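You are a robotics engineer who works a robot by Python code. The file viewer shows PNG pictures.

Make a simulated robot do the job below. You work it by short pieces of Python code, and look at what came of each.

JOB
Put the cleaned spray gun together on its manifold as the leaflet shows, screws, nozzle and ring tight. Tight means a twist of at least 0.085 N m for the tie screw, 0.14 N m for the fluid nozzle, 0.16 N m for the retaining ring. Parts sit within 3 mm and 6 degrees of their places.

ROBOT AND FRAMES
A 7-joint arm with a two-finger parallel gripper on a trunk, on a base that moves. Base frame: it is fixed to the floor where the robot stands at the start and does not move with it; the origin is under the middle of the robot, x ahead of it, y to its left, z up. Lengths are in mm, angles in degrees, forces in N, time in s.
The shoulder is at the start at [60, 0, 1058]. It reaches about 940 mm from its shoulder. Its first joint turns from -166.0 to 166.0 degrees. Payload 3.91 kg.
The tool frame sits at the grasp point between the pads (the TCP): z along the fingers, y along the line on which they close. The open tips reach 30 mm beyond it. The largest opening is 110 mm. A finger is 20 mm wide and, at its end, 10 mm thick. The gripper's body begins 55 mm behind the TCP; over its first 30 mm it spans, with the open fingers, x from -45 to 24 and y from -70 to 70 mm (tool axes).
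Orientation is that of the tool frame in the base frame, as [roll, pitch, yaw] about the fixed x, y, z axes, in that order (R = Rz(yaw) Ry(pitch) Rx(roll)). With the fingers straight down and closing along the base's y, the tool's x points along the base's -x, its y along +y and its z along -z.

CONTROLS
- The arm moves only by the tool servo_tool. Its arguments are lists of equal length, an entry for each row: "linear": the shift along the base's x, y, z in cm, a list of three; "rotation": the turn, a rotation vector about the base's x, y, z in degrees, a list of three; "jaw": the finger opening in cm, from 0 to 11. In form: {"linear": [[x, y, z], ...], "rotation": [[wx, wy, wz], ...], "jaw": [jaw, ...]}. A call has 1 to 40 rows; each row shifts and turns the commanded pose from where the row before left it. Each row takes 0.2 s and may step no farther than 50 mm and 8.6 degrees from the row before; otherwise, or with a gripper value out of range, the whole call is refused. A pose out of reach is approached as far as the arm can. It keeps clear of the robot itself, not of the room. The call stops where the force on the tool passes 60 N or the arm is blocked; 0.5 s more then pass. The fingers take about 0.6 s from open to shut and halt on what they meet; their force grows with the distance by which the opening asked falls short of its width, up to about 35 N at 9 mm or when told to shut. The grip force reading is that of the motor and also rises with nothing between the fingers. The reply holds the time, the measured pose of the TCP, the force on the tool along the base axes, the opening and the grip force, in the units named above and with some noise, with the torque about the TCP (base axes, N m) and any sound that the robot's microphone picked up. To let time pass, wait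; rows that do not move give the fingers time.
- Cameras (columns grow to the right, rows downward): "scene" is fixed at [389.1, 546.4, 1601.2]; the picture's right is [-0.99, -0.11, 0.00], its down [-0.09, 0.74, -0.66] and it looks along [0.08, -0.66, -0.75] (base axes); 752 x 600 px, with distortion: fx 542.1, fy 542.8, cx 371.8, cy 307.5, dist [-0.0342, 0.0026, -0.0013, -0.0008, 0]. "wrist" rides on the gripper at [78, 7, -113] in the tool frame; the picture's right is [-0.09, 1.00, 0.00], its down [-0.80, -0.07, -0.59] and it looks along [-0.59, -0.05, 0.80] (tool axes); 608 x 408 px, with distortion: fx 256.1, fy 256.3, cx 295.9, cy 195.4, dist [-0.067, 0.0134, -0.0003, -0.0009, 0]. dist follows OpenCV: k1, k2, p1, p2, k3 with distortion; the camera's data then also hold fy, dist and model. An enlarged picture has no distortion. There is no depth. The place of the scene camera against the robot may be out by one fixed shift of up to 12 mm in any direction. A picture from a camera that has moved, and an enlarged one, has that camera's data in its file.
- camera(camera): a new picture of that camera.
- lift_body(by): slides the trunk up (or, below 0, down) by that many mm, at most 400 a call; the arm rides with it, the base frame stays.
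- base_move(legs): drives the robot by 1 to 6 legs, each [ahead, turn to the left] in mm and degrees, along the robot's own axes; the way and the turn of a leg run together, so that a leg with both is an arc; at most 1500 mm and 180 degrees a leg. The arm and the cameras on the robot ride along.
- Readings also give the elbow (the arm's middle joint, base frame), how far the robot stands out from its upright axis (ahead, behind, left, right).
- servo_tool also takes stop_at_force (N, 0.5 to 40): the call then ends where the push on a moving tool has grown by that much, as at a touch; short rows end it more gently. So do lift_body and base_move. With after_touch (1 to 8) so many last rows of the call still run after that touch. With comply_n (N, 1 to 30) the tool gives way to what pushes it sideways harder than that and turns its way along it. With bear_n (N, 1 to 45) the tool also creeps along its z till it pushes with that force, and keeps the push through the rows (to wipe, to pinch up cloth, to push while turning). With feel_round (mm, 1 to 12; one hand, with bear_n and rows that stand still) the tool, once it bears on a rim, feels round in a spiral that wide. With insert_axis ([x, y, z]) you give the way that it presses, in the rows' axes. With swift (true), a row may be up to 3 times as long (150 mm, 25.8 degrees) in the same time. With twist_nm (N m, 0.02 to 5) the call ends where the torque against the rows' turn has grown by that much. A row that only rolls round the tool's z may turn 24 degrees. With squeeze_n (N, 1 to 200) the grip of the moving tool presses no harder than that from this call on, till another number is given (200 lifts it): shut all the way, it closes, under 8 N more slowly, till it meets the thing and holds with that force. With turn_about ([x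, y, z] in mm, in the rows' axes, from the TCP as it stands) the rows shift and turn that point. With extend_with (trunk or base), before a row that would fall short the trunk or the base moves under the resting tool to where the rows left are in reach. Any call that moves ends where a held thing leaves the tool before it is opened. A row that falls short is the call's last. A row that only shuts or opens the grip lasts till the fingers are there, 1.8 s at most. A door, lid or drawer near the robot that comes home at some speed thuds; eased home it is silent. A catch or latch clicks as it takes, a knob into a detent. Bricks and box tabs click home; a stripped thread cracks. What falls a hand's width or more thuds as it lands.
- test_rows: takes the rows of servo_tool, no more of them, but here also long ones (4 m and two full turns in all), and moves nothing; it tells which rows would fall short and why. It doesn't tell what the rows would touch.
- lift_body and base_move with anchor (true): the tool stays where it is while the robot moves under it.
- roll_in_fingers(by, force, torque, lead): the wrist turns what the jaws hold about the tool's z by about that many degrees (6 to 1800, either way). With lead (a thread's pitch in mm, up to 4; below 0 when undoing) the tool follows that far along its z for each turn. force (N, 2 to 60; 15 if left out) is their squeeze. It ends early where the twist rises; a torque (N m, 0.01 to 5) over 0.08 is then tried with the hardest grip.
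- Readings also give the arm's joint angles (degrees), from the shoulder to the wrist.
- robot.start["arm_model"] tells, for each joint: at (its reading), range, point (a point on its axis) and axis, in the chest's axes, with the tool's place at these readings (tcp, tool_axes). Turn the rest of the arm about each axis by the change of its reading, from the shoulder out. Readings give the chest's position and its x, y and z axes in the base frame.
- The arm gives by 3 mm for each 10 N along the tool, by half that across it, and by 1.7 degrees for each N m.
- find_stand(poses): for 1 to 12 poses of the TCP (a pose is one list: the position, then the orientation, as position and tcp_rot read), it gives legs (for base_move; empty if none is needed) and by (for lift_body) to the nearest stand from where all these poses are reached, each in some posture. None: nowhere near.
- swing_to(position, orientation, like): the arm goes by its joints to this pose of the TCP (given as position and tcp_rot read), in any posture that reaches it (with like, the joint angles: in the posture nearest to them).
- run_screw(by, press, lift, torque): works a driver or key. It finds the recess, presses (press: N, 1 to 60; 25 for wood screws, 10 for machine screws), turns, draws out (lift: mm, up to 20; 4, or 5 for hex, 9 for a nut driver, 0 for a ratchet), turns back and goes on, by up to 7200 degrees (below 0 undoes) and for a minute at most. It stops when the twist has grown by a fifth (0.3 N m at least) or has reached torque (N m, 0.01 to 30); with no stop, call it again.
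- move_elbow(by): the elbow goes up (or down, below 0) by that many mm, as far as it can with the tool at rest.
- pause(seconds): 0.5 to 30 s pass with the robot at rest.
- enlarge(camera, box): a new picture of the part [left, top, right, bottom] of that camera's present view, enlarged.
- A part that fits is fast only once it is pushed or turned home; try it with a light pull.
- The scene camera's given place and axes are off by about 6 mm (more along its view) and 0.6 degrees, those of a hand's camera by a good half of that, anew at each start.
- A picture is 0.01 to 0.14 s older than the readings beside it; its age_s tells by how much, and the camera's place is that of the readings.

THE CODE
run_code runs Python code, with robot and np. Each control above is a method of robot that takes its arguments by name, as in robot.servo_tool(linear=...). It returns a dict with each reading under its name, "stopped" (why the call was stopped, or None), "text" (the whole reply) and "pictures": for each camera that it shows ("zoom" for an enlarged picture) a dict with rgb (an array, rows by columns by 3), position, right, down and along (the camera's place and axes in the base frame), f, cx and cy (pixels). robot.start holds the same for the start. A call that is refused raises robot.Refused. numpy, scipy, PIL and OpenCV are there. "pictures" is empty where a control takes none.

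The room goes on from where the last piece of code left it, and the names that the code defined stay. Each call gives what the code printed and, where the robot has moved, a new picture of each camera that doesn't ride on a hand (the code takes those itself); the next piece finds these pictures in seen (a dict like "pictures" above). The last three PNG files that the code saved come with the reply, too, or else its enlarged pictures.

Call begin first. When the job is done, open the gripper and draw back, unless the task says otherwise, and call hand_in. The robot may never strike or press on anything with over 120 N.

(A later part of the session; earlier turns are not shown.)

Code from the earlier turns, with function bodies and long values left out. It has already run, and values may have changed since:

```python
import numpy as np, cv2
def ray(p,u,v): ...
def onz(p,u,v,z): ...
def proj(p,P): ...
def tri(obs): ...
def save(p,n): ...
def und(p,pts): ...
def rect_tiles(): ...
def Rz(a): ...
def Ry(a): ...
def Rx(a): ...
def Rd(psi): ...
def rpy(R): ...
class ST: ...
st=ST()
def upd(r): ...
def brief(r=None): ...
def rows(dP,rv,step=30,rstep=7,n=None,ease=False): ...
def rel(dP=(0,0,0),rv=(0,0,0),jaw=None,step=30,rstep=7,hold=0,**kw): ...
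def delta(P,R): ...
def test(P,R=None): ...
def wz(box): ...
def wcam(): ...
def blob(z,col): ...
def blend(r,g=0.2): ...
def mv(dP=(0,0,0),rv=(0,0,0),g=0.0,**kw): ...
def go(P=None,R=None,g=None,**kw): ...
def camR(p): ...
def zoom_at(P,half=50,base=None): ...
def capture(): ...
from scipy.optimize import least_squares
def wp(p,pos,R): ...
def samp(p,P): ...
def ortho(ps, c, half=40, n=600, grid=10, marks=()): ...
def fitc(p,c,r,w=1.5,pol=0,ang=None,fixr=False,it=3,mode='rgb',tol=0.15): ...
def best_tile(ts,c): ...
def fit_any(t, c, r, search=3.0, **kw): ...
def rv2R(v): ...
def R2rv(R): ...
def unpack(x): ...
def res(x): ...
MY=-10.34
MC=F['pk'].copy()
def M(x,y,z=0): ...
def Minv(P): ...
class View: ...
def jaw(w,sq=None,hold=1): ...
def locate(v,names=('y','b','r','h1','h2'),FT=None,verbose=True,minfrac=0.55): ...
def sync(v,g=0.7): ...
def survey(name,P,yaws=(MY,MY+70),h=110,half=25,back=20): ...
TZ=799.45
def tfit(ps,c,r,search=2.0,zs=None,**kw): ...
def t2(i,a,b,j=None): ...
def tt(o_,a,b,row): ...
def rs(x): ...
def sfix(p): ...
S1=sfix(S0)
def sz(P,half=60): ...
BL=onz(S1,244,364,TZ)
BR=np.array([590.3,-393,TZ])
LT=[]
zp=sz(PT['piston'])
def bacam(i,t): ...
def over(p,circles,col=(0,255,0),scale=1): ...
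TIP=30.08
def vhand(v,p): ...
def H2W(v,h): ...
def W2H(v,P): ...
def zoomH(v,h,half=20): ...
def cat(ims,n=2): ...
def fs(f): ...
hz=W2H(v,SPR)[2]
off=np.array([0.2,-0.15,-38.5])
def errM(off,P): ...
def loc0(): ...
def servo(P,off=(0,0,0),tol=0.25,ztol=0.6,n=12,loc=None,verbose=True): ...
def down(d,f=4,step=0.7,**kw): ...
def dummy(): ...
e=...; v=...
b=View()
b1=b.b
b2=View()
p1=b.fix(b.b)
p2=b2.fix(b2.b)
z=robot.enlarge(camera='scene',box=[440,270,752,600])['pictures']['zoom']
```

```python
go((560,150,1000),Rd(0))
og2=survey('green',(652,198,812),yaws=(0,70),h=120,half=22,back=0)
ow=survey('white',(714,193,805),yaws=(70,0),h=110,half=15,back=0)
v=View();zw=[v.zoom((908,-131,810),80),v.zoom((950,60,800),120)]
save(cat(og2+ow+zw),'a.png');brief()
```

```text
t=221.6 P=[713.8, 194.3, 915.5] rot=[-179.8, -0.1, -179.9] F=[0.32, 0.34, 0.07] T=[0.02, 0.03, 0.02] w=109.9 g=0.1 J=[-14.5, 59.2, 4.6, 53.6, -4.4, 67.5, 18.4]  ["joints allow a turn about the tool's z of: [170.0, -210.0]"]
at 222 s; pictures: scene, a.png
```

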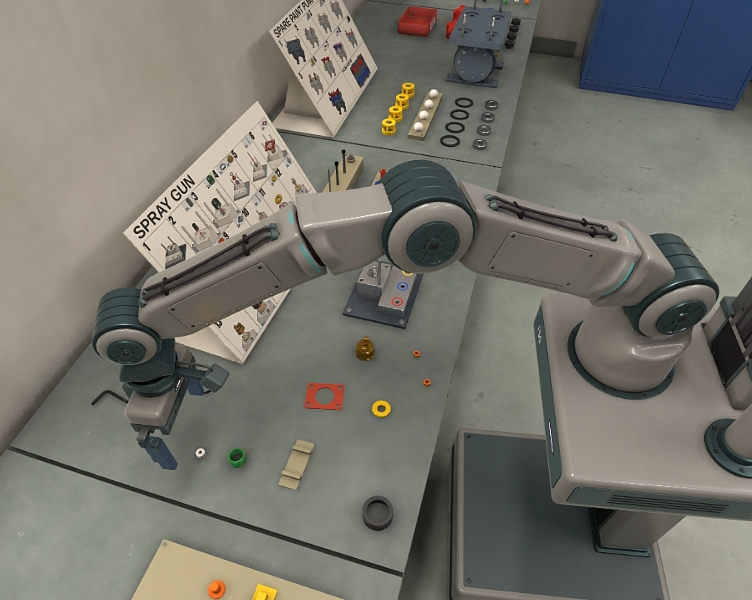

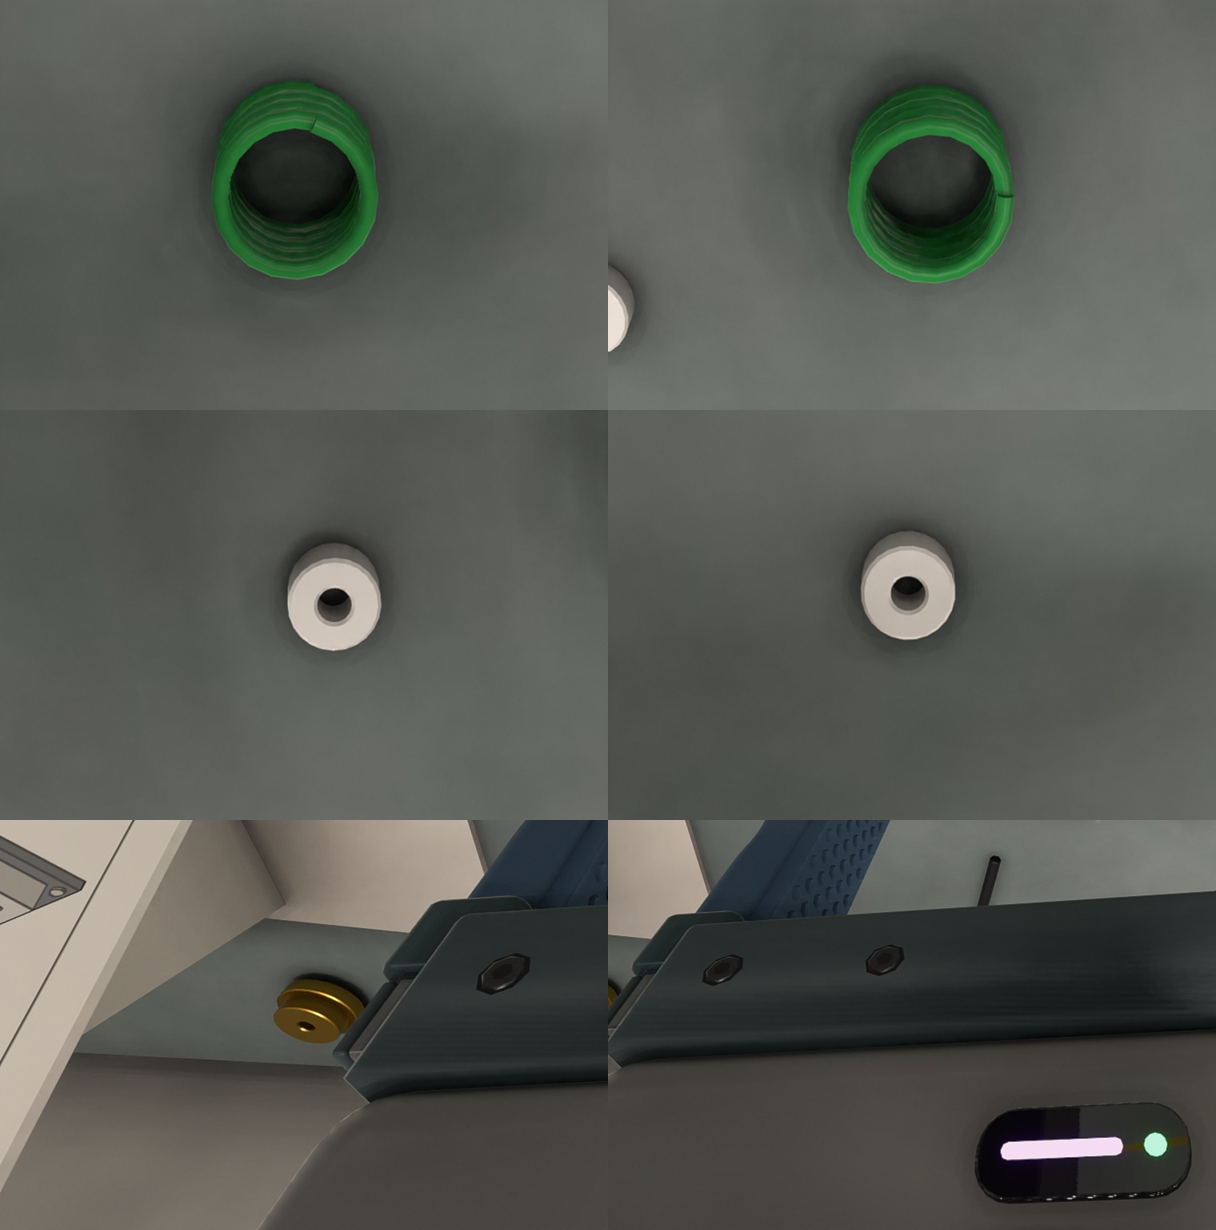

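```python
X,e=tri([(og2[0],296,196),(og2[1],931-608,200)]);print(X,e,tfit(og2,X,12.3,1.5))
for p in og2:
    print(fs(fitc(p,(X[0],X[1],TZ+1.2),12.3,w=1.5)))
X,e=tri([(ow[0],334,605-410),(ow[1],909-608,594-410)]);print(X,e,tfit(ow,X,6.5,1.0),tfit(ow,X,2.7,0.6))
go((720,150,950),Ry(-35)@Rd(-25));brief();v=View();W1=v.fix(v.b);W1z=v.zoom((908,-131,810),60)
go((700,200,1050),Ry(-50)@Rd(0));brief();v=View();W2=v.fix(v.b)
save(cat([W1,W1z,W2]),'a.png')
```

```text
[648.43296311 197.00338919 816.31552358] [0.22, 0.22] (array([648.56, 196.78, 817.48]), [np.float64(12.6), np.float64(12.69)], [0.76, 0.83], [0.24, 0.24])
c=[650.93 196.74 800.65] r=13.42 frac=0.48 sd=0.099
c=[648.88 197.   800.65] r=11.32 frac=0.58 sd=0.099
[709.19965147 192.74718842 807.41375802] [0.48, 0.48] (array([709.09, 192.6 , 807.54]), [np.float64(6.97), np.float64(6.98)], [0.98, 0.99], [0.39, 0.39]) (array([709.09, 192.6 , 807.56]), [np.float64(2.55), np.float64(2.55)], [1.0, 1.0], [0.39, 0.39])
t=223.5 P=[720.2, 150.6, 951.3] rot=[163.2, 31.3, 150.3] F=[0.19, -0.24, -0.11] T=[0.03, 0.01, 0.01] w=109.9 g=0.0 J=[-24.4, 41.2, -12.9, 91.1, -4.8, 14.6, 46.5]  ["joints allow a turn about the tool's z of: [180.0, -270.0]"]
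t=225.1 P=[700.2, 197.4, 1053.1] rot=[-180.0, 50.3, -179.8] F=[0.13, -0.44, 0.28] T=[0.02, -0.01, -0.05] w=109.9 g=0.1 J=[-46.1, 33.5, -32.7, 98.3, -18.4, 5.8, 42.9]  ["joints allow a turn about the tool's z of: [210.0, -260.0]"]
at 225 s; pictures: scene, a.png
```

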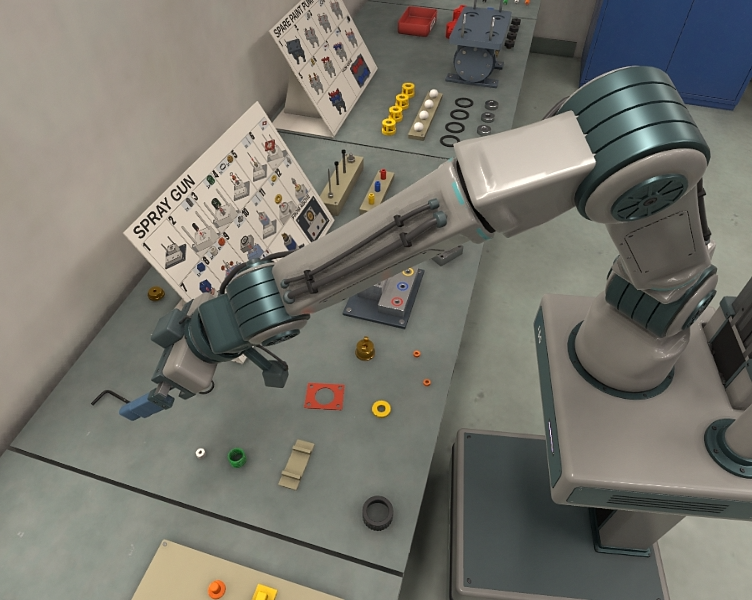

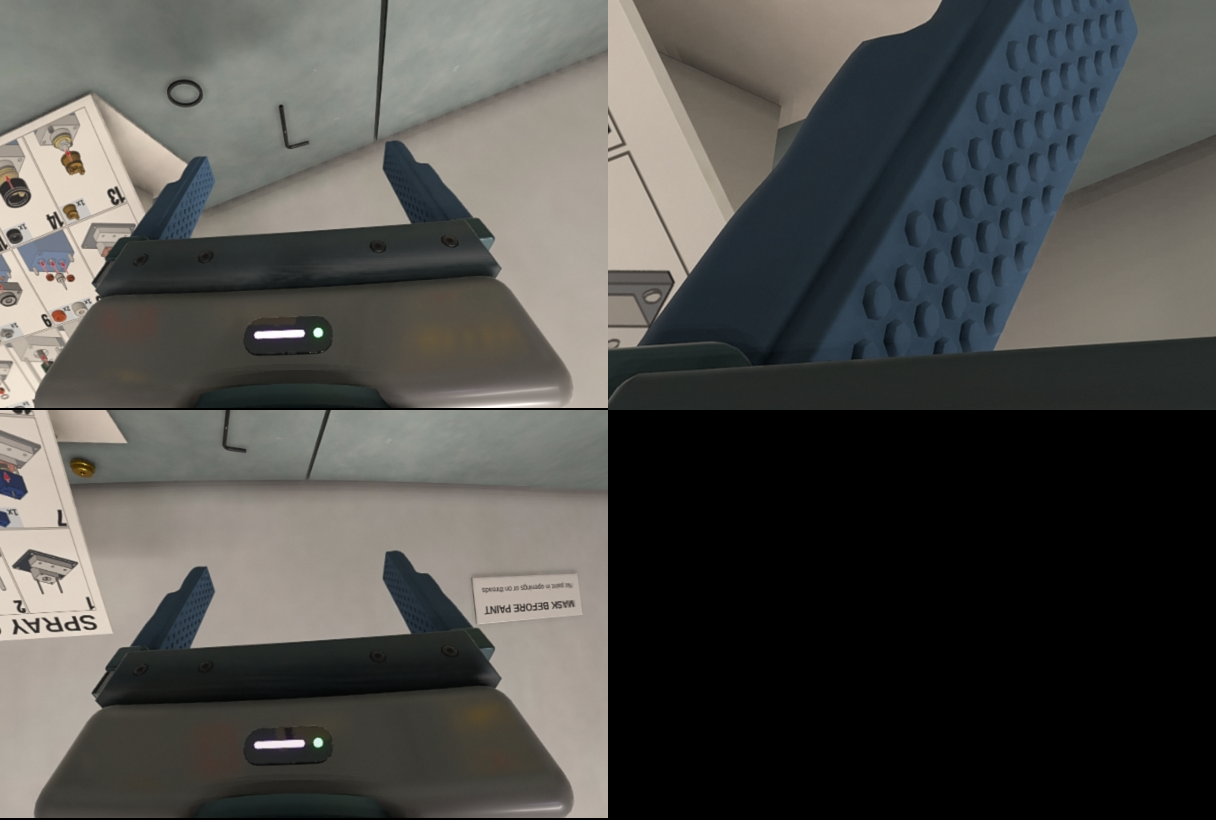

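```python
v=View();W2=v.fix(v.b);Sg1=v.fix(wz([455,140,600,237]));Pz1=v.fix(wz([20,5,160,99]))
print(test((680,420,1050),Ry(-50)@Rd(0)))
go((680,420,1050));v=View();W3=v.fix(v.b)
save(cat([Sg1,Pz1,W3]),'a.png');brief()
```

```text
every row is in reach
t=227.4 P=[679.8, 421.1, 1049.9] rot=[-179.9, 50.1, -180.0] F=[-0.12, 0.42, -0.01] T=[-0.03, 0.0, -0.02] w=109.9 g=0.1 J=[-62.2, 49.8, -36.6, 71.3, -14.4, 27.6, 56.7]  ["joints allow a turn about the tool's z of: [160.0, -260.0]"]
at 227 s; pictures: scene, a.png
```

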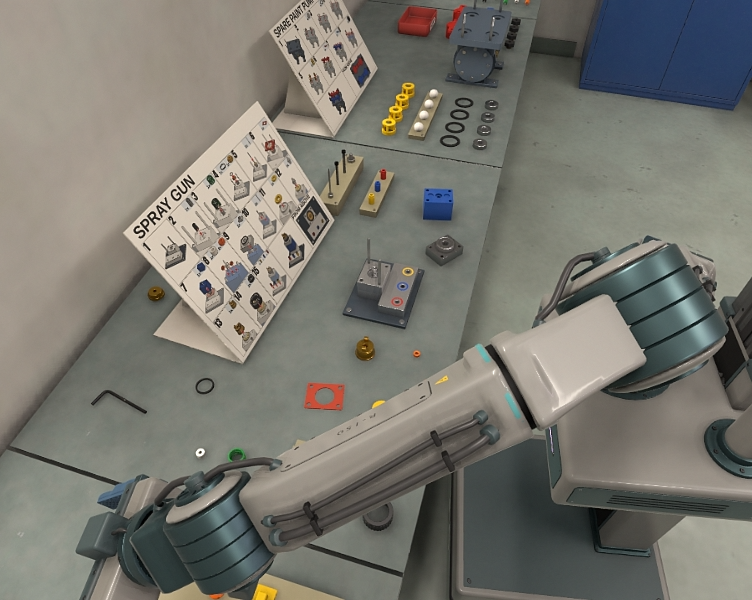

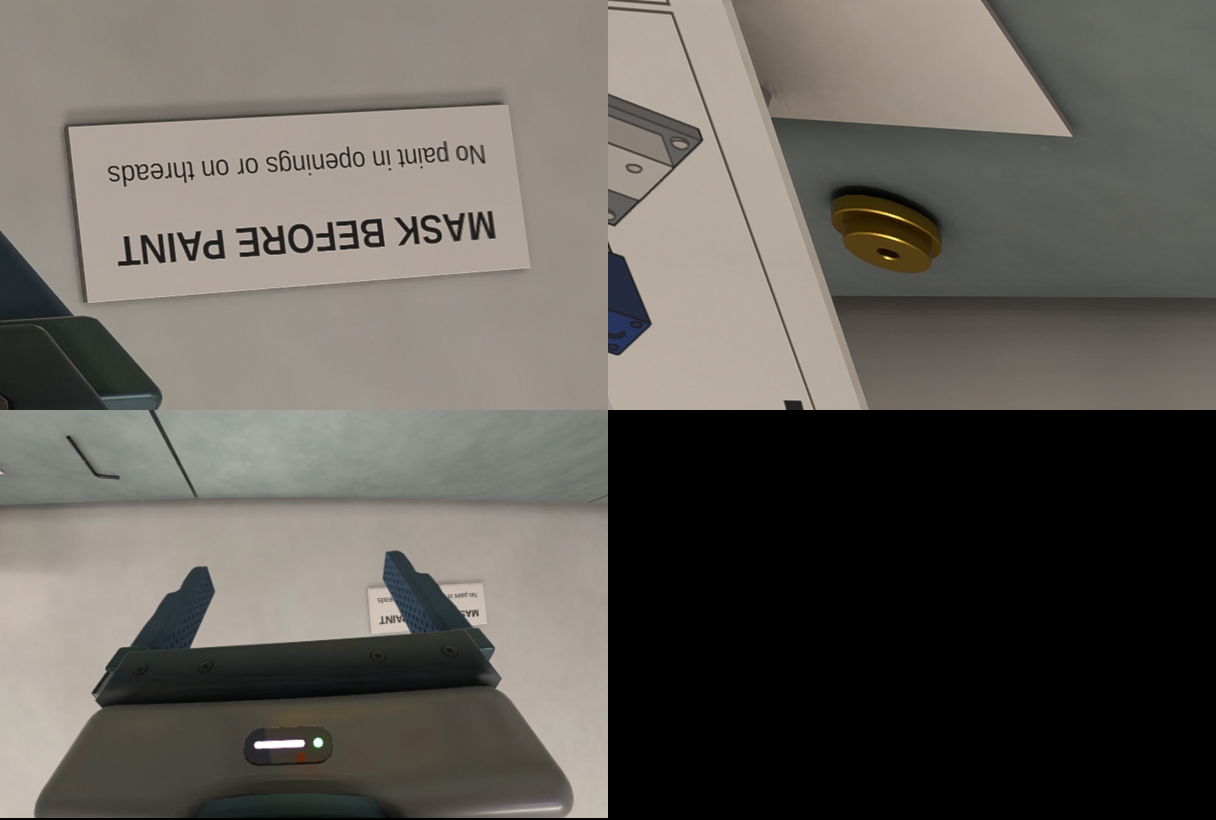

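```python
nT=Rz(MY)@np.array([1,0,0.])
for a,b_ in [((68,126),(368.5,589-410)),((88,302),(371,634-410)),((508,105),(483.5,583-410)),((529,268),(486.5,624-410))]:
    X,e=tri([(Sg1,*a),(W3,*b_)]);print(X.round(0),e,Minv(X).round(0))
print('rear edge',Minv(onz(Pz1,400,296,TZ)).round(0),Minv(onz(S1,8,449,TZ)).round(0),Minv(onz(zp,100,465,TZ)).round(0))
X,e=tri([(Pz1,888-608,254),(zp,371,297)]);print('piston top',X.round(1),e,Minv(X).round(1));PIS=X
print('leaflet top',[Minv(q).round(0) for q in LT],'foot',Minv(onz(Pz1,1072-608,136,TZ+2)).round(0),'strut',Minv(onz(zp,535,383,TZ+3)).round(0),Minv(BL).round(0),Minv(BR).round(0))
go((650,220,1020),Ry(-20)@Rd(0));go((648.6,196.9,950),Rd(0),jaw=42);brief()
GS=np.array([648.6,196.9,TZ+18])
go((GS[0],GS[1],TZ+TIP+28));v=View();z=v.zoom(GS,20);f=fit_any(z,GS,12.5,2);print(fs(f),W2H(v,f['c']).round(2))
save(over(z,[(f['c'],f['r']),((*f['c'][:2],TZ+1.2),f['r'])]),'a.png')
```

```text
[1111.  561. 1000.] [2.14, 2.14] [490. 853. 151.]
[1104.  557. 1099.] [1.5, 1.5] [484. 848. 250.]
[1164.  857. 1000.] [1.54, 1.54] [ 489. 1153.  151.]
[1157.  848. 1100.] [1.38, 1.38] [ 484. 1144.  250.]
rear edge [468. 150. -50.] [472. 506. -50.] [472. 218. -50.]
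piston top [ 910.1 -130.9  812.4] [0.37, 0.37] [416.8 136.2 -36.9]
leaflet top [array([326., 231., 217.]), array([ 293., -188.,  217.])] foot [365. 229. -48.] strut [351. 148. -47.] [174. 240. -50.] [ 149. -179.  -50.]
t=230.8 P=[648.0, 197.5, 951.4] rot=[180.0, 0.0, -180.0] F=[0.16, 0.18, -0.44] T=[0.01, 0.0, 0.0] w=88.9 g=0.2 J=[-22.6, 45.7, -6.9, 74.4, 5.7, 60.3, 14.9]  ["joints allow a turn about the tool's z of: [180.0, -220.0]"]
c=[646.91 196.38 817.45] r=12.92 frac=0.73 sd=0.092 [ -3.49   0.42 -38.92]
at 234 s; pictures: scene, a.png
```

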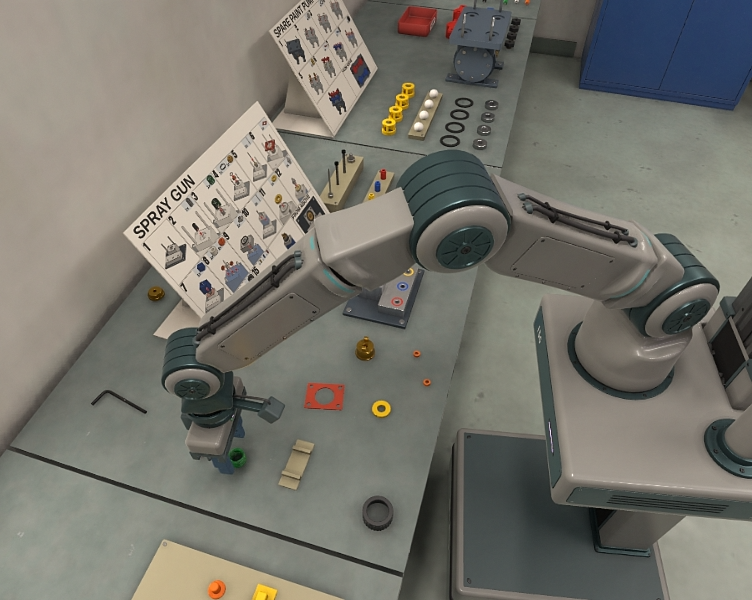

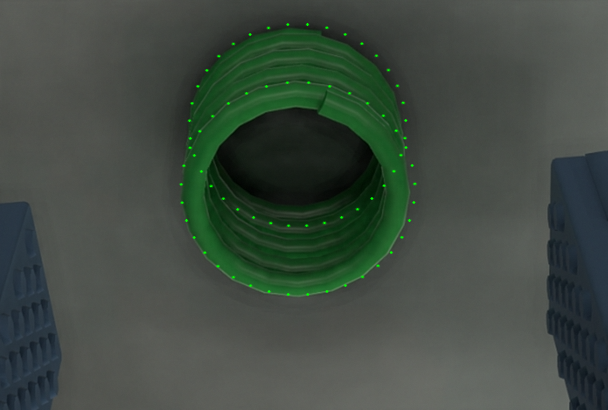

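```python
NEAR=np.arange(105,256,2.);FAR=np.arange(-75,76,2.)
fb=fitc(z,(f['c'][0],f['c'][1],TZ+1.25),12.5,w=1.5,ang=np.arange(90,271,2.),fixr=True,mode='sat');ft=fitc(z,(f['c'][0],f['c'][1],TZ+18),12.5,w=1.5,ang=np.arange(-100,101,2.),fixr=True,mode='sat')
print(fs(fb),fs(ft))
e=(fb['c']+ft['c'])/2-v.P;print(e)
mv((e[0],e[1],0),hold=2);mv((0,0,TZ+TIP+8.5-v.P[2]),step=6,hold=2);v=View();print(v.P,st.P,st.C)
z=v.zoom(GS,20);fb=fitc(z,fb['c'],12.5,w=1.5,ang=np.arange(90,271,2.),fixr=True,mode='sat');print(fs(fb),W2H(v,fb['c']).round(2))
save(z,'a.png')
```

```text
c=[647.02 195.96 800.7 ] r=12.50 frac=0.84 sd=0.09 c=[647.39 196.05 817.45] r=12.50 frac=1.0 sd=0.056
[-3.20155000e+00  1.53522729e-02 -4.72980853e+01]
[645.32203544 196.24260213 838.60435186] [646.  196.3 838.1] [645.83345    196.75035227 838.94241472]
c=[648.76 196.4  800.7 ] r=12.50 frac=0.82 sd=0.095 [  3.42   0.21 -37.91]
at 236 s; pictures: scene, a.png
```

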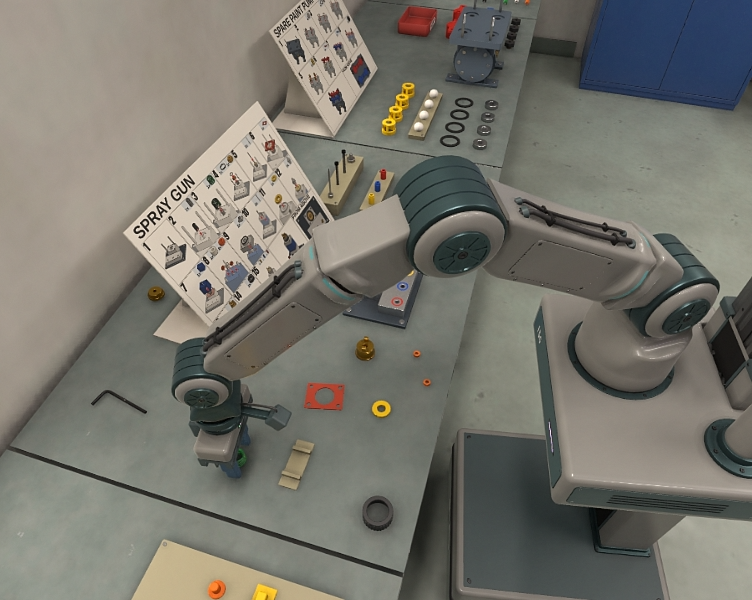

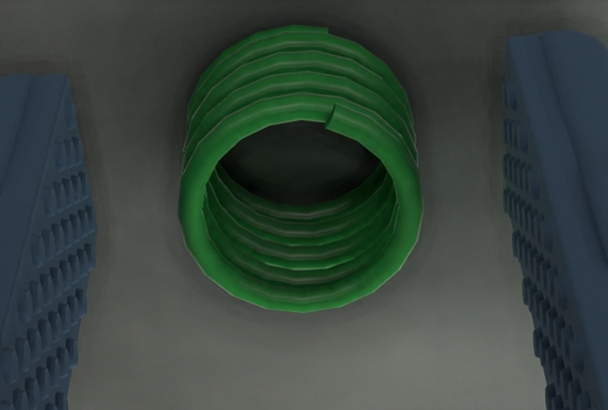

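```python
mv((2.8,0.1,0),hold=2);jaw(0,sq=10,hold=3);brief();v=View();hb=W2H(v,(648.4,196.5,TZ))[2];print(hb,v.P)
def greenfit(v,hb):
    z=zoomH(v,(0,0,hb+12),20)
    fb=fitc(z,(0,0,hb+1.25),12.5,w=2.5,ang=np.arange(125,236,2.),fixr=True,mode='sat');ft=fitc(z,(0,0,hb+18),12.5,w=2.5,ang=np.arange(-60,61,2.),fixr=True,mode='sat');fi=fitc(z,(0,0,hb+18),10,w=2,ang=np.arange(95,266,2.),mode='sat')
    print(fs(fb),'|',fs(ft),'|',fs(fi));return z,fb,ft
z,fb,ft=greenfit(v,hb)
mv((0,0,50),step=10,hold=2);v=View();z,fb,ft=greenfit(v,hb);brief()
save(over(z,[(fb['c'],12.5),(ft['c'],12.5)],(255,0,255)),'a.png')
```

```text
t=239.8 P=[648.5, 195.5, 838.5] rot=[-179.7, -0.1, 180.0] F=[-0.24, 0.06, 0.19] T=[0.0, -0.01, 0.02] w=25.7 g=9.2 J=[-22.0, 55.2, -5.9, 76.2, 6.2, 49.0, 14.5]  ["joints allow a turn about the tool's z of: [190.0, -220.0]"]
-39.097490043651646 [648.7830074  196.28133867 838.54802322]
c=[ -0.48  -0.34 -37.85] r=12.50 frac=0.88 sd=0.104 | c=[  0.32  -0.17 -21.1 ] r=12.50 frac=1.0 sd=0.06 | c=[  0.07  -0.28 -21.1 ] r=10.27 frac=0.76 sd=0.096
c=[ -0.45  -0.36 -37.85] r=12.50 frac=0.86 sd=0.104 | c=[  0.29  -0.18 -21.1 ] r=12.50 frac=1.0 sd=0.056 | c=[ -0.74  -0.12 -21.1 ] r=9.95 frac=0.77 sd=0.097
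t=241.3 P=[648.6, 195.9, 887.4] rot=[-179.7, 0.0, 180.0] F=[-0.22, 0.01, -0.41] T=[0.01, 0.01, 0.04] w=25.7 g=9.8 J=[-22.2, 50.6, -6.2, 76.2, 5.7, 53.5, 14.8]  ["joints allow a turn about the tool's z of: [180.0, -220.0]"]
at 241 s; pictures: scene, a.png
```

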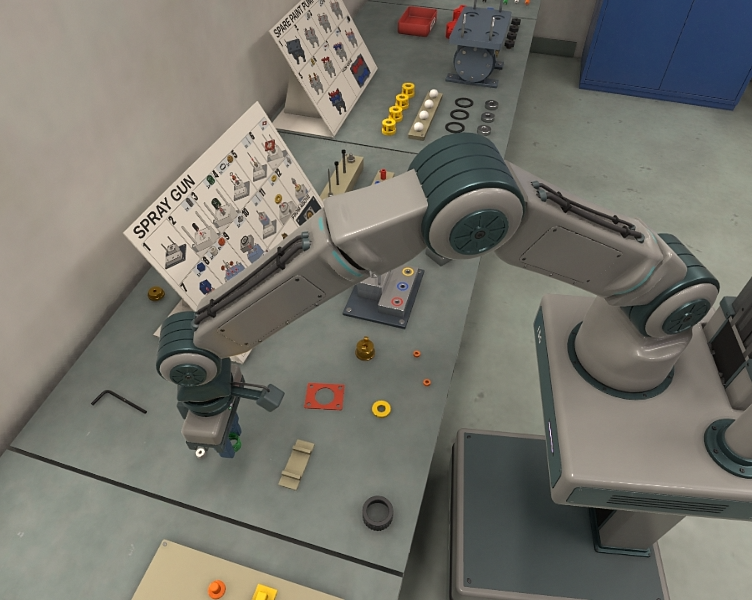

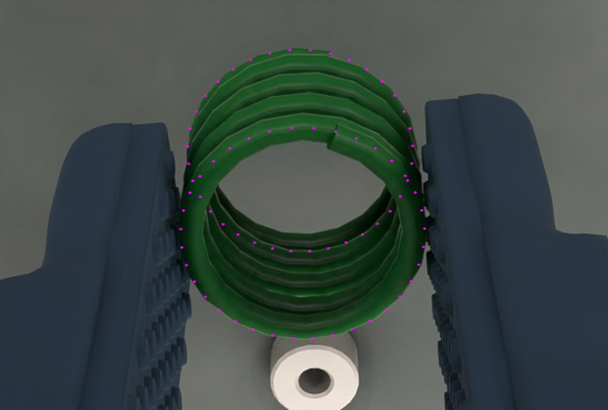

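```python
off=np.array([-0.1,-0.2,-39.1])
go((600,170,990));go(M(0,0,135),Rd(MY));go(M(0,0,39+22),step=15)
v=servo(M(0,0,17),off,tol=0.6);r=down(14,3,step=2);v=servo(M(0,0,2),off,tol=0.35)
r=down(4,3);v,e=errM(off,M(0,0,0));print(e.round(2))
z=v.zoom(M(0,0,5),22);save(z,'a.png')
```

```text
servo [[-0.28, -0.04, -3.82], '..9..', [0.34, 1.16, 0.37], [0.43, 0.17, -0.5]] n 4
down 14 -> [474.7, -188.3, 891.8] F [-0.1, 0.15, -0.25] w 25.7  []
servo [[1.07, -1.66, -0.82], '..12..', [-0.1, -0.5, 0.76], [-0.25, 0.54, -0.28]] n 4
down 4 -> [475.6, -188.3, 888.0] F [0.1, 0.09, -0.12] w 25.7  []
[ 0.26  0.72 -0.82]
at 264 s; pictures: scene, a.png
```

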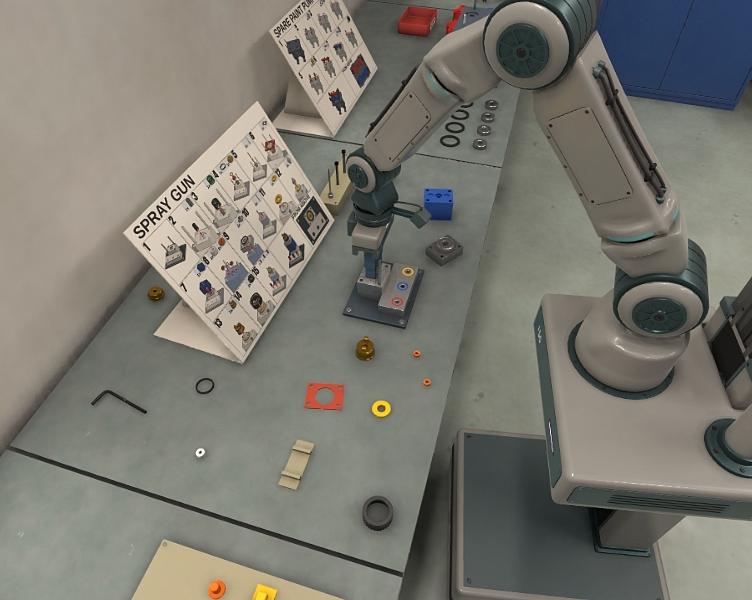

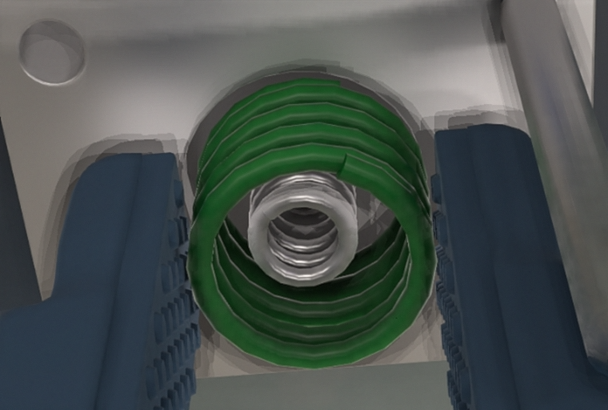

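```python
mv((-0.1,-0.4,0));r=down(3.5,4);v,e=errM(off,M(0,0,0));print(e.round(2))
v=servo(M(0,0,-4.8),off,tol=0.35,n=6)
r=down(2.0,3);v,e=errM(off,M(0,0,0));print(e.round(2))
if e[2]<-5.2:
    jaw(34);mv((0,0,25),step=5);v=loc0();z=v.zoom(M(0,0,5),22);go(M(0,0,130));save(cat([z,sz(M(0,0,10))]),'a.png')
else: dummy()
```

```text
down 3.5 -> [475.6, -188.8, 884.5] F [1.09, 0.77, -0.33] w 25.7  []
[ 0.04 -0.25 -3.72]
servo [[-0.04, 0.24, -1.06], [-0.43, 0.82, -0.02], [-0.44, 0.81, 0.03], [0.05, 0.11, 0.23]] n 4
down 2.0 -> [475.7, -189.8, 881.6] F [2.9, -2.16, 1.25] w 25.7  []
[-0.05 -0.06 -6.4 ]
at 273 s; pictures: scene, a.png
```

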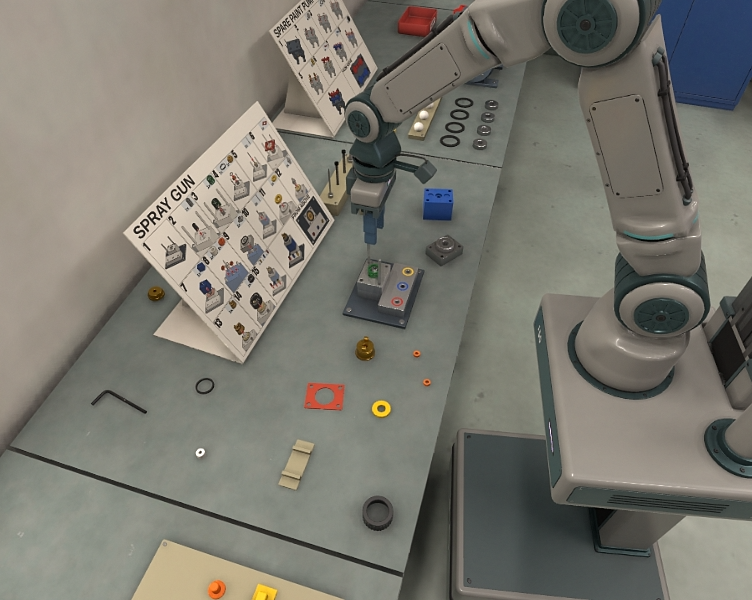

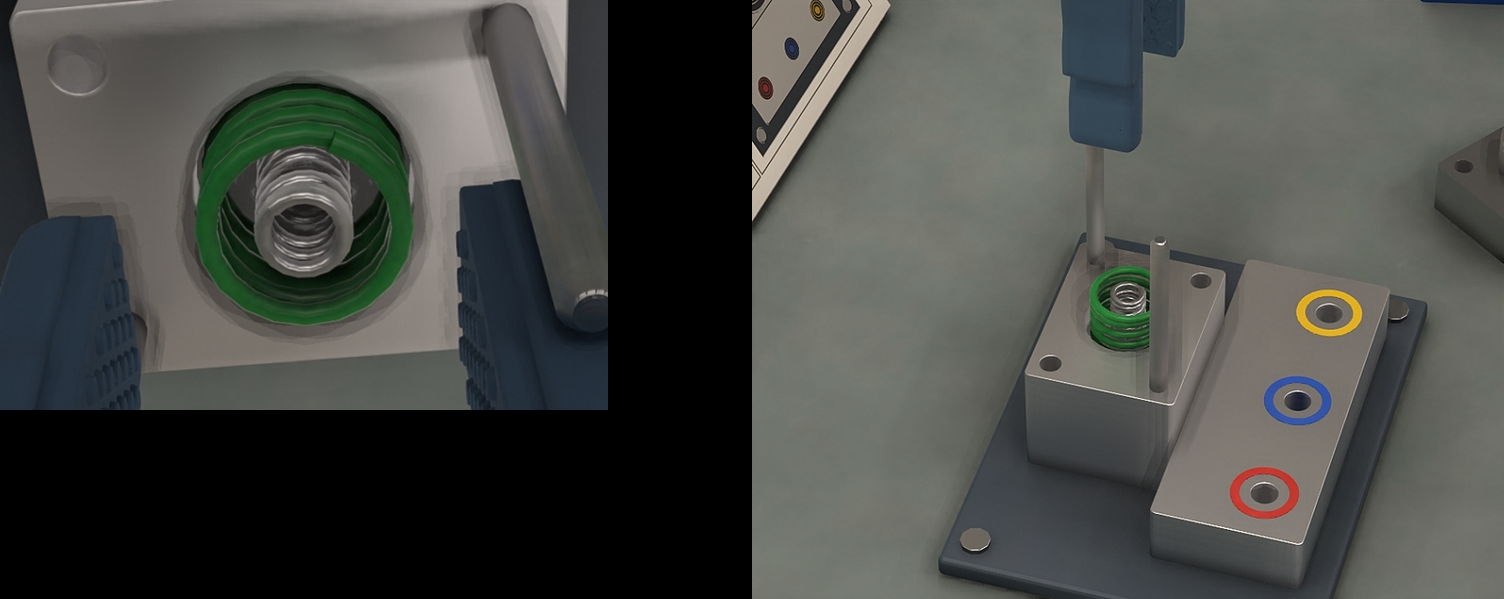

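```python
AM=robot.start['arm_model']
def fk(J,chest,cax=np.eye(3)):
    Rm=np.eye(3);t=np.zeros(3);pts_=[];axs=[]
    for i in range(7):
        p=Rm@np.array(AM['point'][i])+t;a=Rm@np.array(AM['axis'][i]);a/=np.linalg.norm(a)
        Q=rv2R(a*(J[i]-AM['at'][i]));Rm=Q@Rm;t=Q@(t-p)+p;pts_.append(p);axs.append(a)
    tcp=Rm@np.array(AM['tcp'])+t;Rt=Rm@np.array(AM['tool_axes']).T
    W=lambda p:np.array(chest)+cax@p
    return [W(p) for p in pts_],W(tcp),cax@Rt
r=st.r;pp,tcp,Rt=fk(r['joint angles'],r['chest position'],np.array(r['chest axes']).T);print(tcp,st.P,pp[3],r['elbow'])
print('len',np.linalg.norm(pp[3]-pp[1]),np.linalg.norm(pp[5]-pp[3]),np.linalg.norm(pp[4]-pp[3]))
print('column',onz(S1,595,552,215).round(0),onz(S1,600,505,215).round(0))
# leaflet as point cloud
a,b_=np.meshgrid(np.linspace(0,1,60),np.linspace(0,1,45));a=a.ravel()[:,None];b_=b_.ravel()[:,None]
LEAF=(BL*(1-a)+BR*a)*(1-b_)+(LT[0]*(1-a)+LT[1]*a)*b_
eL=(BR-BL)/np.linalg.norm(BR-BL);nL=np.array([-eL[1],eL[0],0]);LEAF=np.vstack([LEAF,LEAF+nL*7])
foot=(BL*(1-a)+BR*a)+nL*195*b_+[0,0,3]
s0=M(351,148,-47);strut=[]
for u in np.linspace(0,1,25):
    for h in np.linspace(0,1,25):
        for w_ in np.linspace(0,250,12):
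            B0=BL+eL*((s0-BL)@eL+w_);top=B0+(LT[0]-BL)*0.8
            strut.append((B0*(1-u)+(s0+eL*w_)*u)*(1-h)+top*h)
from scipy.spatial import cKDTree
OBS=cKDTree(np.vstack([LEAF,foot,strut]))
def box_pts(x0,x1,y0,y1,z0,z1,n=5):
    g=np.stack(np.meshgrid(np.linspace(x0,x1,n),np.linspace(y0,y1,n+2),np.linspace(z0,z1,n)),-1).reshape(-1,3);return g
def hand_sph(w=45):
    S=[(p,0) for p in box_pts(-45,24,-70,70,-85,-55)]+[(p,0) for p in box_pts(-55,26,-65,65,-125,-85)]
    S+=[(np.array([0,0,z]),42) for z in (-130,-150,-175)]+[(np.array([88,7,-125.]),30),(np.array([55,7,-135.]),20)]
    return S
HS=hand_sph();HP=np.array([s[0] for s in HS]);HR=np.array([s[1] for s in HS])
def clear(P,R,wrist,elbow,fore=None,w=45):
    Pt=P+HP@R.T;Rr=HR
    fore=elbow if fore is None else fore
    t=np.linspace(0,1,14)[:,None]
    A=np.vstack([wrist*(1-t)+fore*t,wrist*(1-t)+elbow*t,[wrist]]);Ar=np.r_[np.full(28,45.),55]
    fg=P+np.vstack([box_pts(-10,10,s*w/2,s*(w/2+15),-55,5,3) for s in (1,-1)]+[box_pts(-10,10,s*w/2,s*(w/2+10),5,30,3) for s in (1,-1)])@R.T
    out={}
    for nm,X,r_ in (('hand',Pt,Rr),('arm',A,Ar),('fing',fg,0)):
        out[nm+'_leaf']=round(float((OBS.query(X)[0]-r_).min()));out[nm+'_wall']=round(float((485-(X-MC)@nT-r_).min()))
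    out['hand_tab']=round(float((Pt[:,2]-Rr).min()-TZ))
    return out
def elbow_top(sh,wr,L1=381.9,L2=351.5):
    d=np.linalg.norm(wr-sh)
    if d>L1+L2-12: return None
    u=(wr-sh)/d;a=(L1**2-L2**2+d*d)/(2*d);up=np.array([0,0,1.])-u*u[2];up/=np.linalg.norm(up)
    return sh+u*a+up*np.sqrt(L1**2-a*a)
res_=[]
for fwd in (150,200,250):
  sh=Rz(MY)@np.array([60+fwd,0,1155.])
  for tilt in (0,15,25,35,45,55):
    for az in ((0,) if tilt==0 else range(-110,-30,10)):
      for roll in (0,90,180,270):
        R=Rz(MY+az)@Ry(-tilt)@Rd(roll);G=np.r_[PIS[:2],TZ+9];P=G-R[:,2]*20
        wr=P-R[:,2]*205;el=elbow_top(sh,wr)
        if el is None: continue
        c=clear(P,R,wr,el);m=min(v_ for k,v_ in c.items() if not k.startswith('fing'))
        res_.append((m,fwd,tilt,az,roll,c))
res_.sort(key=lambda t:-t[0])
for q in res_[:14]: print(q)
for q in [q for q in res_ if q[2]==0][:3]+[q for q in res_ if q[1]==200][:3]+[q for q in res_ if q[2]==25][:3]: print(q)
```

```text
[ 475.9876758  -187.96248473  977.91430599] [ 475.1 -188.2  979.1] [ 233.86587423  -44.89913009 1395.57461473] [233.7, -44.8, 1395.3]
len 381.7889101154155 351.97094748545516 118.15134792843631
column [-101.   85.  215.] [-132.  -36.  215.]
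(9, 250, 55, -70, 180, {'hand_leaf': 9, 'hand_wall': 19, 'arm_leaf': 9, 'arm_wall': 76, 'fing_leaf': 14, 'fing_wall': 33, 'hand_tab': 15})
(8, 250, 55, -80, 180, {'hand_leaf': 12, 'hand_wall': 8, 'arm_leaf': 9, 'arm_wall': 45, 'fing_leaf': 14, 'fing_wall': 32, 'hand_tab': 15})
(7, 200, 55, -70, 180, {'hand_leaf': 9, 'hand_wall': 19, 'arm_leaf': 7, 'arm_wall': 76, 'fing_leaf': 14, 'fing_wall': 33, 'hand_tab': 15})
(6, 200, 55, -80, 180, {'hand_leaf': 12, 'hand_wall': 8, 'arm_leaf': 6, 'arm_wall': 45, 'fing_leaf': 14, 'fing_wall': 32, 'hand_tab': 15})
(5, 150, 55, -70, 180, {'hand_leaf': 9, 'hand_wall': 19, 'arm_leaf': 5, 'arm_wall': 76, 'fing_leaf': 14, 'fing_wall': 33, 'hand_tab': 15})
(3, 250, 55, -60, 180, {'hand_leaf': 4, 'hand_wall': 31, 'arm_leaf': 3, 'arm_wall': 105, 'fing_leaf': 14, 'fing_wall': 33, 'hand_tab': 15})
(2, 200, 55, -60, 180, {'hand_leaf': 4, 'hand_wall': 31, 'arm_leaf': 2, 'arm_wall': 105, 'fing_leaf': 14, 'fing_wall': 33, 'hand_tab': 15})
(1, 150, 55, -60, 180, {'hand_leaf': 4, 'hand_wall': 31, 'arm_leaf': 1, 'arm_wall': 105, 'fing_leaf': 14, 'fing_wall': 33, 'hand_tab': 15})
(-2, 250, 55, -90, 180, {'hand_leaf': 12, 'hand_wall': -2, 'arm_leaf': 3, 'arm_wall': 13, 'fing_leaf': 16, 'fing_wall': 31, 'hand_tab': 15})
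(-3, 250, 0, 0, 90, {'hand_leaf': 19, 'hand_wall': -2, 'arm_leaf': -3, 'arm_wall': 13, 'fing_leaf': 21, 'fing_wall': 31, 'hand_tab': 84})
(-3, 250, 0, 0, 270, {'hand_leaf': 20, 'hand_wall': -2, 'arm_leaf': -3, 'arm_wall': 13, 'fing_leaf': 21, 'fing_wall': 31, 'hand_tab': 84})
(-5, 150, 55, -70, 90, {'hand_leaf': 4, 'hand_wall': 33, 'arm_leaf': 5, 'arm_wall': 76, 'fing_leaf': 21, 'fing_wall': 50, 'hand_tab': -5})
(-5, 150, 55, -70, 270, {'hand_leaf': 4, 'hand_wall': -5, 'arm_leaf': 5, 'arm_wall': 76, 'fing_leaf': 21, 'fing_wall': 50, 'hand_tab': -5})
(-5, 150, 55, -60, 90, {'hand_leaf': 2, 'hand_wall': 40, 'arm_leaf': 1, 'arm_wall': 105, 'fing_leaf': 13, 'fing_wall': 46, 'hand_tab': -5})
(-3, 250, 0, 0, 90, {'hand_leaf': 19, 'hand_wall': -2, 'arm_leaf': -3, 'arm_wall': 13, 'fing_leaf': 21, 'fing_wall': 31, 'hand_tab': 84})
(-3, 250, 0, 0, 270, {'hand_leaf': 20, 'hand_wall': -2, 'arm_leaf': -3, 'arm_wall': 13, 'fing_leaf': 21, 'fing_wall': 31, 'hand_tab': 84})
(-8, 250, 0, 0, 0, {'hand_leaf': -8, 'hand_wall': 13, 'arm_leaf': -3, 'arm_wall': 13, 'fing_leaf': 42, 'fing_wall': 58, 'hand_tab': 84})
(7, 200, 55, -70, 180, {'hand_leaf': 9, 'hand_wall': 19, 'arm_leaf': 7, 'arm_wall': 76, 'fing_leaf': 14, 'fing_wall': 33, 'hand_tab': 15})
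(6, 200, 55, -80, 180, {'hand_leaf': 12, 'hand_wall': 8, 'arm_leaf': 6, 'arm_wall': 45, 'fing_leaf': 14, 'fing_wall': 32, 'hand_tab': 15})
(2, 200, 55, -60, 180, {'hand_leaf': 4, 'hand_wall': 31, 'arm_leaf': 2, 'arm_wall': 105, 'fing_leaf': 14, 'fing_wall': 33, 'hand_tab': 15})
(-18, 250, 25, -100, 0, {'hand_leaf': 22, 'hand_wall': -12, 'arm_leaf': -18, 'arm_wall': -3, 'fing_leaf': 20, 'fing_wall': 24, 'hand_tab': 67})
(-18, 250, 25, -100, 90, {'hand_leaf': 43, 'hand_wall': -7, 'arm_leaf': -18, 'arm_wall': -3, 'fing_leaf': 41, 'fing_wall': 47, 'hand_tab': 47})
(-18, 250, 25, -100, 180, {'hand_leaf': 24, 'hand_wall': -16, 'arm_leaf': -18, 'arm_wall': -3, 'fing_leaf': 20, 'fing_wall': 24, 'hand_tab': 58})
at 273 s; pictures: none, as the robot has not moved
```

```python
def elbow_sw(sh,wr,sw,L1=381.8,L2=352.):
    e=elbow_top(sh,wr,L1,L2)
    if e is None: return None
    u=(wr-sh)/np.linalg.norm(wr-sh);return sh+rv2R(-u*sw)@(e-sh)
def hand_sph():
    S=[(p,0) for p in box_pts(-24,24,-70,70,-85,-55)]+[(p,0) for p in box_pts(-26,26,-65,65,-125,-85)]+[(p,0) for p in box_pts(-52,-20,-30,30,-125,-55)]
    S+=[(np.array([0,0,z]),40) for z in (-130,-150,-175)]+[(np.array([88,7,-125.]),30),(np.array([55,7,-135.]),20)]
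    return S
HS=hand_sph();HP=np.array([s[0] for s in HS]);HR=np.array([s[1] for s in HS])
res_=[]
for fwd in (150,250,330):
  sh=Rz(MY)@np.array([60+fwd,0,1155.])
  for tilt in (0,8,40,50,55,60,65):
    for az in ((0,) if tilt==0 else (-150,-120,-90,-80,-70,-60,-50,-30,0) if tilt<10 else (-90,-80,-70,-60,-50)):
      for roll in (range(0,360,20) if tilt<10 else (160,180,200)):
       for sw in (0,30,50):
        R=Rz(MY+az)@Ry(-tilt)@Rd(roll);G=np.r_[PIS[:2],TZ+9];P=G-R[:,2]*22
        wr=P-R[:,2]*205;el=elbow_sw(sh,wr,sw)
        if el is None: continue
        c=clear(P,R,wr,el);m=min(v_ for k,v_ in c.items() if not k.startswith('fing'))
        res_.append((m,fwd,tilt,az,roll,sw,c))
res_.sort(key=lambda t:-t[0])
for q in res_[:12]: print(q)
for q in [q for q in res_ if q[2]<10][:6]+[q for q in res_ if q[1]==150][:3]+[q for q in res_ if q[2]>=40][:4]: print(q)
print(elbow_sw(sh,wr,30),elbow_sw(sh,wr,0))
```

```text
(12, 150, 50, -70, 160, 50, {'hand_leaf': 12, 'hand_wall': 19, 'arm_leaf': 17, 'arm_wall': 73, 'fing_leaf': 13, 'fing_wall': 34, 'hand_tab': 13})
(12, 250, 50, -70, 160, 30, {'hand_leaf': 12, 'hand_wall': 19, 'arm_leaf': 26, 'arm_wall': 73, 'fing_leaf': 13, 'fing_wall': 34, 'hand_tab': 13})
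(12, 250, 50, -70, 160, 50, {'hand_leaf': 12, 'hand_wall': 19, 'arm_leaf': 35, 'arm_wall': 73, 'fing_leaf': 13, 'fing_wall': 34, 'hand_tab': 13})
(12, 330, 50, -70, 160, 30, {'hand_leaf': 12, 'hand_wall': 19, 'arm_leaf': 34, 'arm_wall': 73, 'fing_leaf': 13, 'fing_wall': 34, 'hand_tab': 13})
(12, 330, 50, -70, 160, 50, {'hand_leaf': 12, 'hand_wall': 19, 'arm_leaf': 42, 'arm_wall': 73, 'fing_leaf': 13, 'fing_wall': 34, 'hand_tab': 13})
(11, 150, 50, -70, 160, 30, {'hand_leaf': 12, 'hand_wall': 19, 'arm_leaf': 11, 'arm_wall': 73, 'fing_leaf': 13, 'fing_wall': 34, 'hand_tab': 13})
(11, 150, 50, -70, 200, 30, {'hand_leaf': 11, 'hand_wall': 19, 'arm_leaf': 11, 'arm_wall': 73, 'fing_leaf': 24, 'fing_wall': 35, 'hand_tab': 13})
(11, 150, 50, -70, 200, 50, {'hand_leaf': 11, 'hand_wall': 19, 'arm_leaf': 17, 'arm_wall': 73, 'fing_leaf': 24, 'fing_wall': 35, 'hand_tab': 13})
(11, 250, 50, -70, 200, 30, {'hand_leaf': 11, 'hand_wall': 19, 'arm_leaf': 26, 'arm_wall': 73, 'fing_leaf': 24, 'fing_wall': 35, 'hand_tab': 13})
(11, 250, 50, -70, 200, 50, {'hand_leaf': 11, 'hand_wall': 19, 'arm_leaf': 35, 'arm_wall': 73, 'fing_leaf': 24, 'fing_wall': 35, 'hand_tab': 13})
(11, 330, 50, -70, 200, 30, {'hand_leaf': 11, 'hand_wall': 19, 'arm_leaf': 34, 'arm_wall': 73, 'fing_leaf': 24, 'fing_wall': 35, 'hand_tab': 13})
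(11, 330, 50, -70, 200, 50, {'hand_leaf': 11, 'hand_wall': 19, 'arm_leaf': 42, 'arm_wall': 73, 'fing_leaf': 24, 'fing_wall': 35, 'hand_tab': 13})
(9, 330, 8, -80, 60, 0, {'hand_leaf': 18, 'hand_wall': 11, 'arm_leaf': 9, 'arm_wall': 19, 'fing_leaf': 35, 'fing_wall': 46, 'hand_tab': 75})
(8, 330, 8, -90, 60, 0, {'hand_leaf': 35, 'hand_wall': 8, 'arm_leaf': 12, 'arm_wall': 13, 'fing_leaf': 30, 'fing_wall': 41, 'hand_tab': 75})
(7, 330, 8, -80, 40, 0, {'hand_leaf': 27, 'hand_wall': 7, 'arm_leaf': 9, 'arm_wall': 19, 'fing_leaf': 26, 'fing_wall': 37, 'hand_tab': 76})
(6, 330, 0, 0, 340, 0, {'hand_leaf': 6, 'hand_wall': 9, 'arm_leaf': 15, 'arm_wall': 13, 'fing_leaf': 35, 'fing_wall': 46, 'hand_tab': 86})
(6, 330, 0, 0, 340, 30, {'hand_leaf': 6, 'hand_wall': 9, 'arm_leaf': 6, 'arm_wall': 13, 'fing_leaf': 35, 'fing_wall': 46, 'hand_tab': 86})
(6, 330, 8, -90, 80, 0, {'hand_leaf': 6, 'hand_wall': 12, 'arm_leaf': 12, 'arm_wall': 13, 'fing_leaf': 40, 'fing_wall': 52, 'hand_tab': 75})
(12, 150, 50, -70, 160, 50, {'hand_leaf': 12, 'hand_wall': 19, 'arm_leaf': 17, 'arm_wall': 73, 'fing_leaf': 13, 'fing_wall': 34, 'hand_tab': 13})
(11, 150, 50, -70, 160, 30, {'hand_leaf': 12, 'hand_wall': 19, 'arm_leaf': 11, 'arm_wall': 73, 'fing_leaf': 13, 'fing_wall': 34, 'hand_tab': 13})
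(11, 150, 50, -70, 200, 30, {'hand_leaf': 11, 'hand_wall': 19, 'arm_leaf': 11, 'arm_wall': 73, 'fing_leaf': 24, 'fing_wall': 35, 'hand_tab': 13})
(12, 150, 50, -70, 160, 50, {'hand_leaf': 12, 'hand_wall': 19, 'arm_leaf': 17, 'arm_wall': 73, 'fing_leaf': 13, 'fing_wall': 34, 'hand_tab': 13})
(12, 250, 50, -70, 160, 30, {'hand_leaf': 12, 'hand_wall': 19, 'arm_leaf': 26, 'arm_wall': 73, 'fing_leaf': 13, 'fing_wall': 34, 'hand_tab': 13})
(12, 250, 50, -70, 160, 50, {'hand_leaf': 12, 'hand_wall': 19, 'arm_leaf': 35, 'arm_wall': 73, 'fing_leaf': 13, 'fing_wall': 34, 'hand_tab': 13})
(12, 330, 50, -70, 160, 30, {'hand_leaf': 12, 'hand_wall': 19, 'arm_leaf': 34, 'arm_wall': 73, 'fing_leaf': 13, 'fing_wall': 34, 'hand_tab': 13})
[ 687.85607461  151.86434759 1218.37004011] [ 740.17384895   28.98694549 1249.20780579]
at 273 s; pictures: none, as the robot has not moved
```

```python
LIM=np.array(AM['range'])
def ik(P,R,chest,cax,J0,elb=None,we=0.02):
    def f(J):
        pp,t,Rt=fk(J,chest,cax);o=[t-P,R2rv(Rt@R.T)*3,(J-J0)*0.002]
        if elb is not None:o.append((pp[3]-elb)*we)
        return np.concatenate(o)
    s=least_squares(f,np.clip(J0,LIM[:,0]+1,LIM[:,1]-1),bounds=(LIM[:,0],LIM[:,1]));return s.x,np.abs(s.fun[:6]).max()
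ch=Rz(MY)@np.array([250,0,1155.]);cax=Rz(MY)
RP=Rz(MY-70)@Ry(-48)@Rd(180);G=np.r_[PIS[:2],TZ+9];PP=G-RP[:,2]*23.3
for sw in (20,40,55):
  wr=PP-RP[:,2]*205;el=elbow_sw(ch+cax@[60,0,0],wr,sw)
  for J0 in ([-30,50,-30,70,-60,70,120],[-30,50,-30,70,60,70,-120],[-30,50,-30,70,100,-70,0]):
    J,e=ik(PP,RP,ch,cax,np.array(J0,float),el);pp,t,Rt=fk(J,ch,cax)
    if e<1: print(sw,J.round(0),pp[3].round(0),clear(t,Rt,pp[5],pp[3],pp[4]))
go((400,-250,1100),Rd(0),jaw=110);print(test((60,-480,1000),Rd(30)))
go((200,-420,1100),Rd(15));go((60,-480,1000),Rd(30));v=View();brief();U=v.fix(v.b);save(cat([v.b,wz([130,20,480,255])]),'a.png')
```

```text
20 [-32.  73. -20.  78. 136. -44. 131.] [ 658.   69. 1231.] {'hand_leaf': 9, 'hand_wall': 17, 'arm_leaf': 16, 'arm_wall': 71, 'fing_leaf': 15, 'fing_wall': 34, 'hand_tab': 23}
20 [-32.  73. -20.  78. -44.  44. -49.] [ 657.   70. 1230.] {'hand_leaf': 9, 'hand_wall': 17, 'arm_leaf': 17, 'arm_wall': 71, 'fing_leaf': 15, 'fing_wall': 34, 'hand_tab': 23}
20 [-32.  73. -20.  78. 136. -44. 131.] [ 658.   70. 1231.] {'hand_leaf': 9, 'hand_wall': 17, 'arm_leaf': 16, 'arm_wall': 71, 'fing_leaf': 15, 'fing_wall': 34, 'hand_tab': 23}
40 [-43.  79. -38.  78. 164. -38. 114.] [ 638.  127. 1198.] {'hand_leaf': 9, 'hand_wall': 17, 'arm_leaf': 28, 'arm_wall': 71, 'fing_leaf': 15, 'fing_wall': 34, 'hand_tab': 23}
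40 [-43.  79. -39.  78. -15.  37. -66.] [ 637.  128. 1197.] {'hand_leaf': 9, 'hand_wall': 17, 'arm_leaf': 28, 'arm_wall': 71, 'fing_leaf': 15, 'fing_wall': 34, 'hand_tab': 23}
40 [-43.  79. -38.  78. 164. -38. 114.] [ 638.  127. 1198.] {'hand_leaf': 9, 'hand_wall': 17, 'arm_leaf': 28, 'arm_wall': 71, 'fing_leaf': 15, 'fing_wall': 34, 'hand_tab': 23}
55 [-43.  79. -38.  78. 164. -38. 114.] [ 638.  127. 1198.] {'hand_leaf': 9, 'hand_wall': 17, 'arm_leaf': 28, 'arm_wall': 71, 'fing_leaf': 15, 'fing_wall': 34, 'hand_tab': 23}
55 [-49.  86. -51.  78.   9.  37. -82.] [ 620.  160. 1161.] {'hand_leaf': 9, 'hand_wall': 17, 'arm_leaf': 32, 'arm_wall': 71, 'fing_leaf': 15, 'fing_wall': 34, 'hand_tab': 23}
55 [-43.  79. -38.  78. 164. -38. 114.] [ 638.  127. 1198.] {'hand_leaf': 9, 'hand_wall': 17, 'arm_leaf': 28, 'arm_wall': 71, 'fing_leaf': 15, 'fing_wall': 34, 'hand_tab': 23}
every row is in reach
t=279.0 P=[58.2, -480.0, 1000.2] rot=[-179.9, 0.1, -149.9] F=[0.0, -0.16, -0.51] T=[-0.06, 0.0, 0.0] w=109.9 g=0.1 J=[67.8, 25.1, -28.4, 105.7, 14.9, 52.7, -133.1]  ["joints allow a turn about the tool's z of: [350.0, -50.0]"]
at 279 s; pictures: scene, a.png
```

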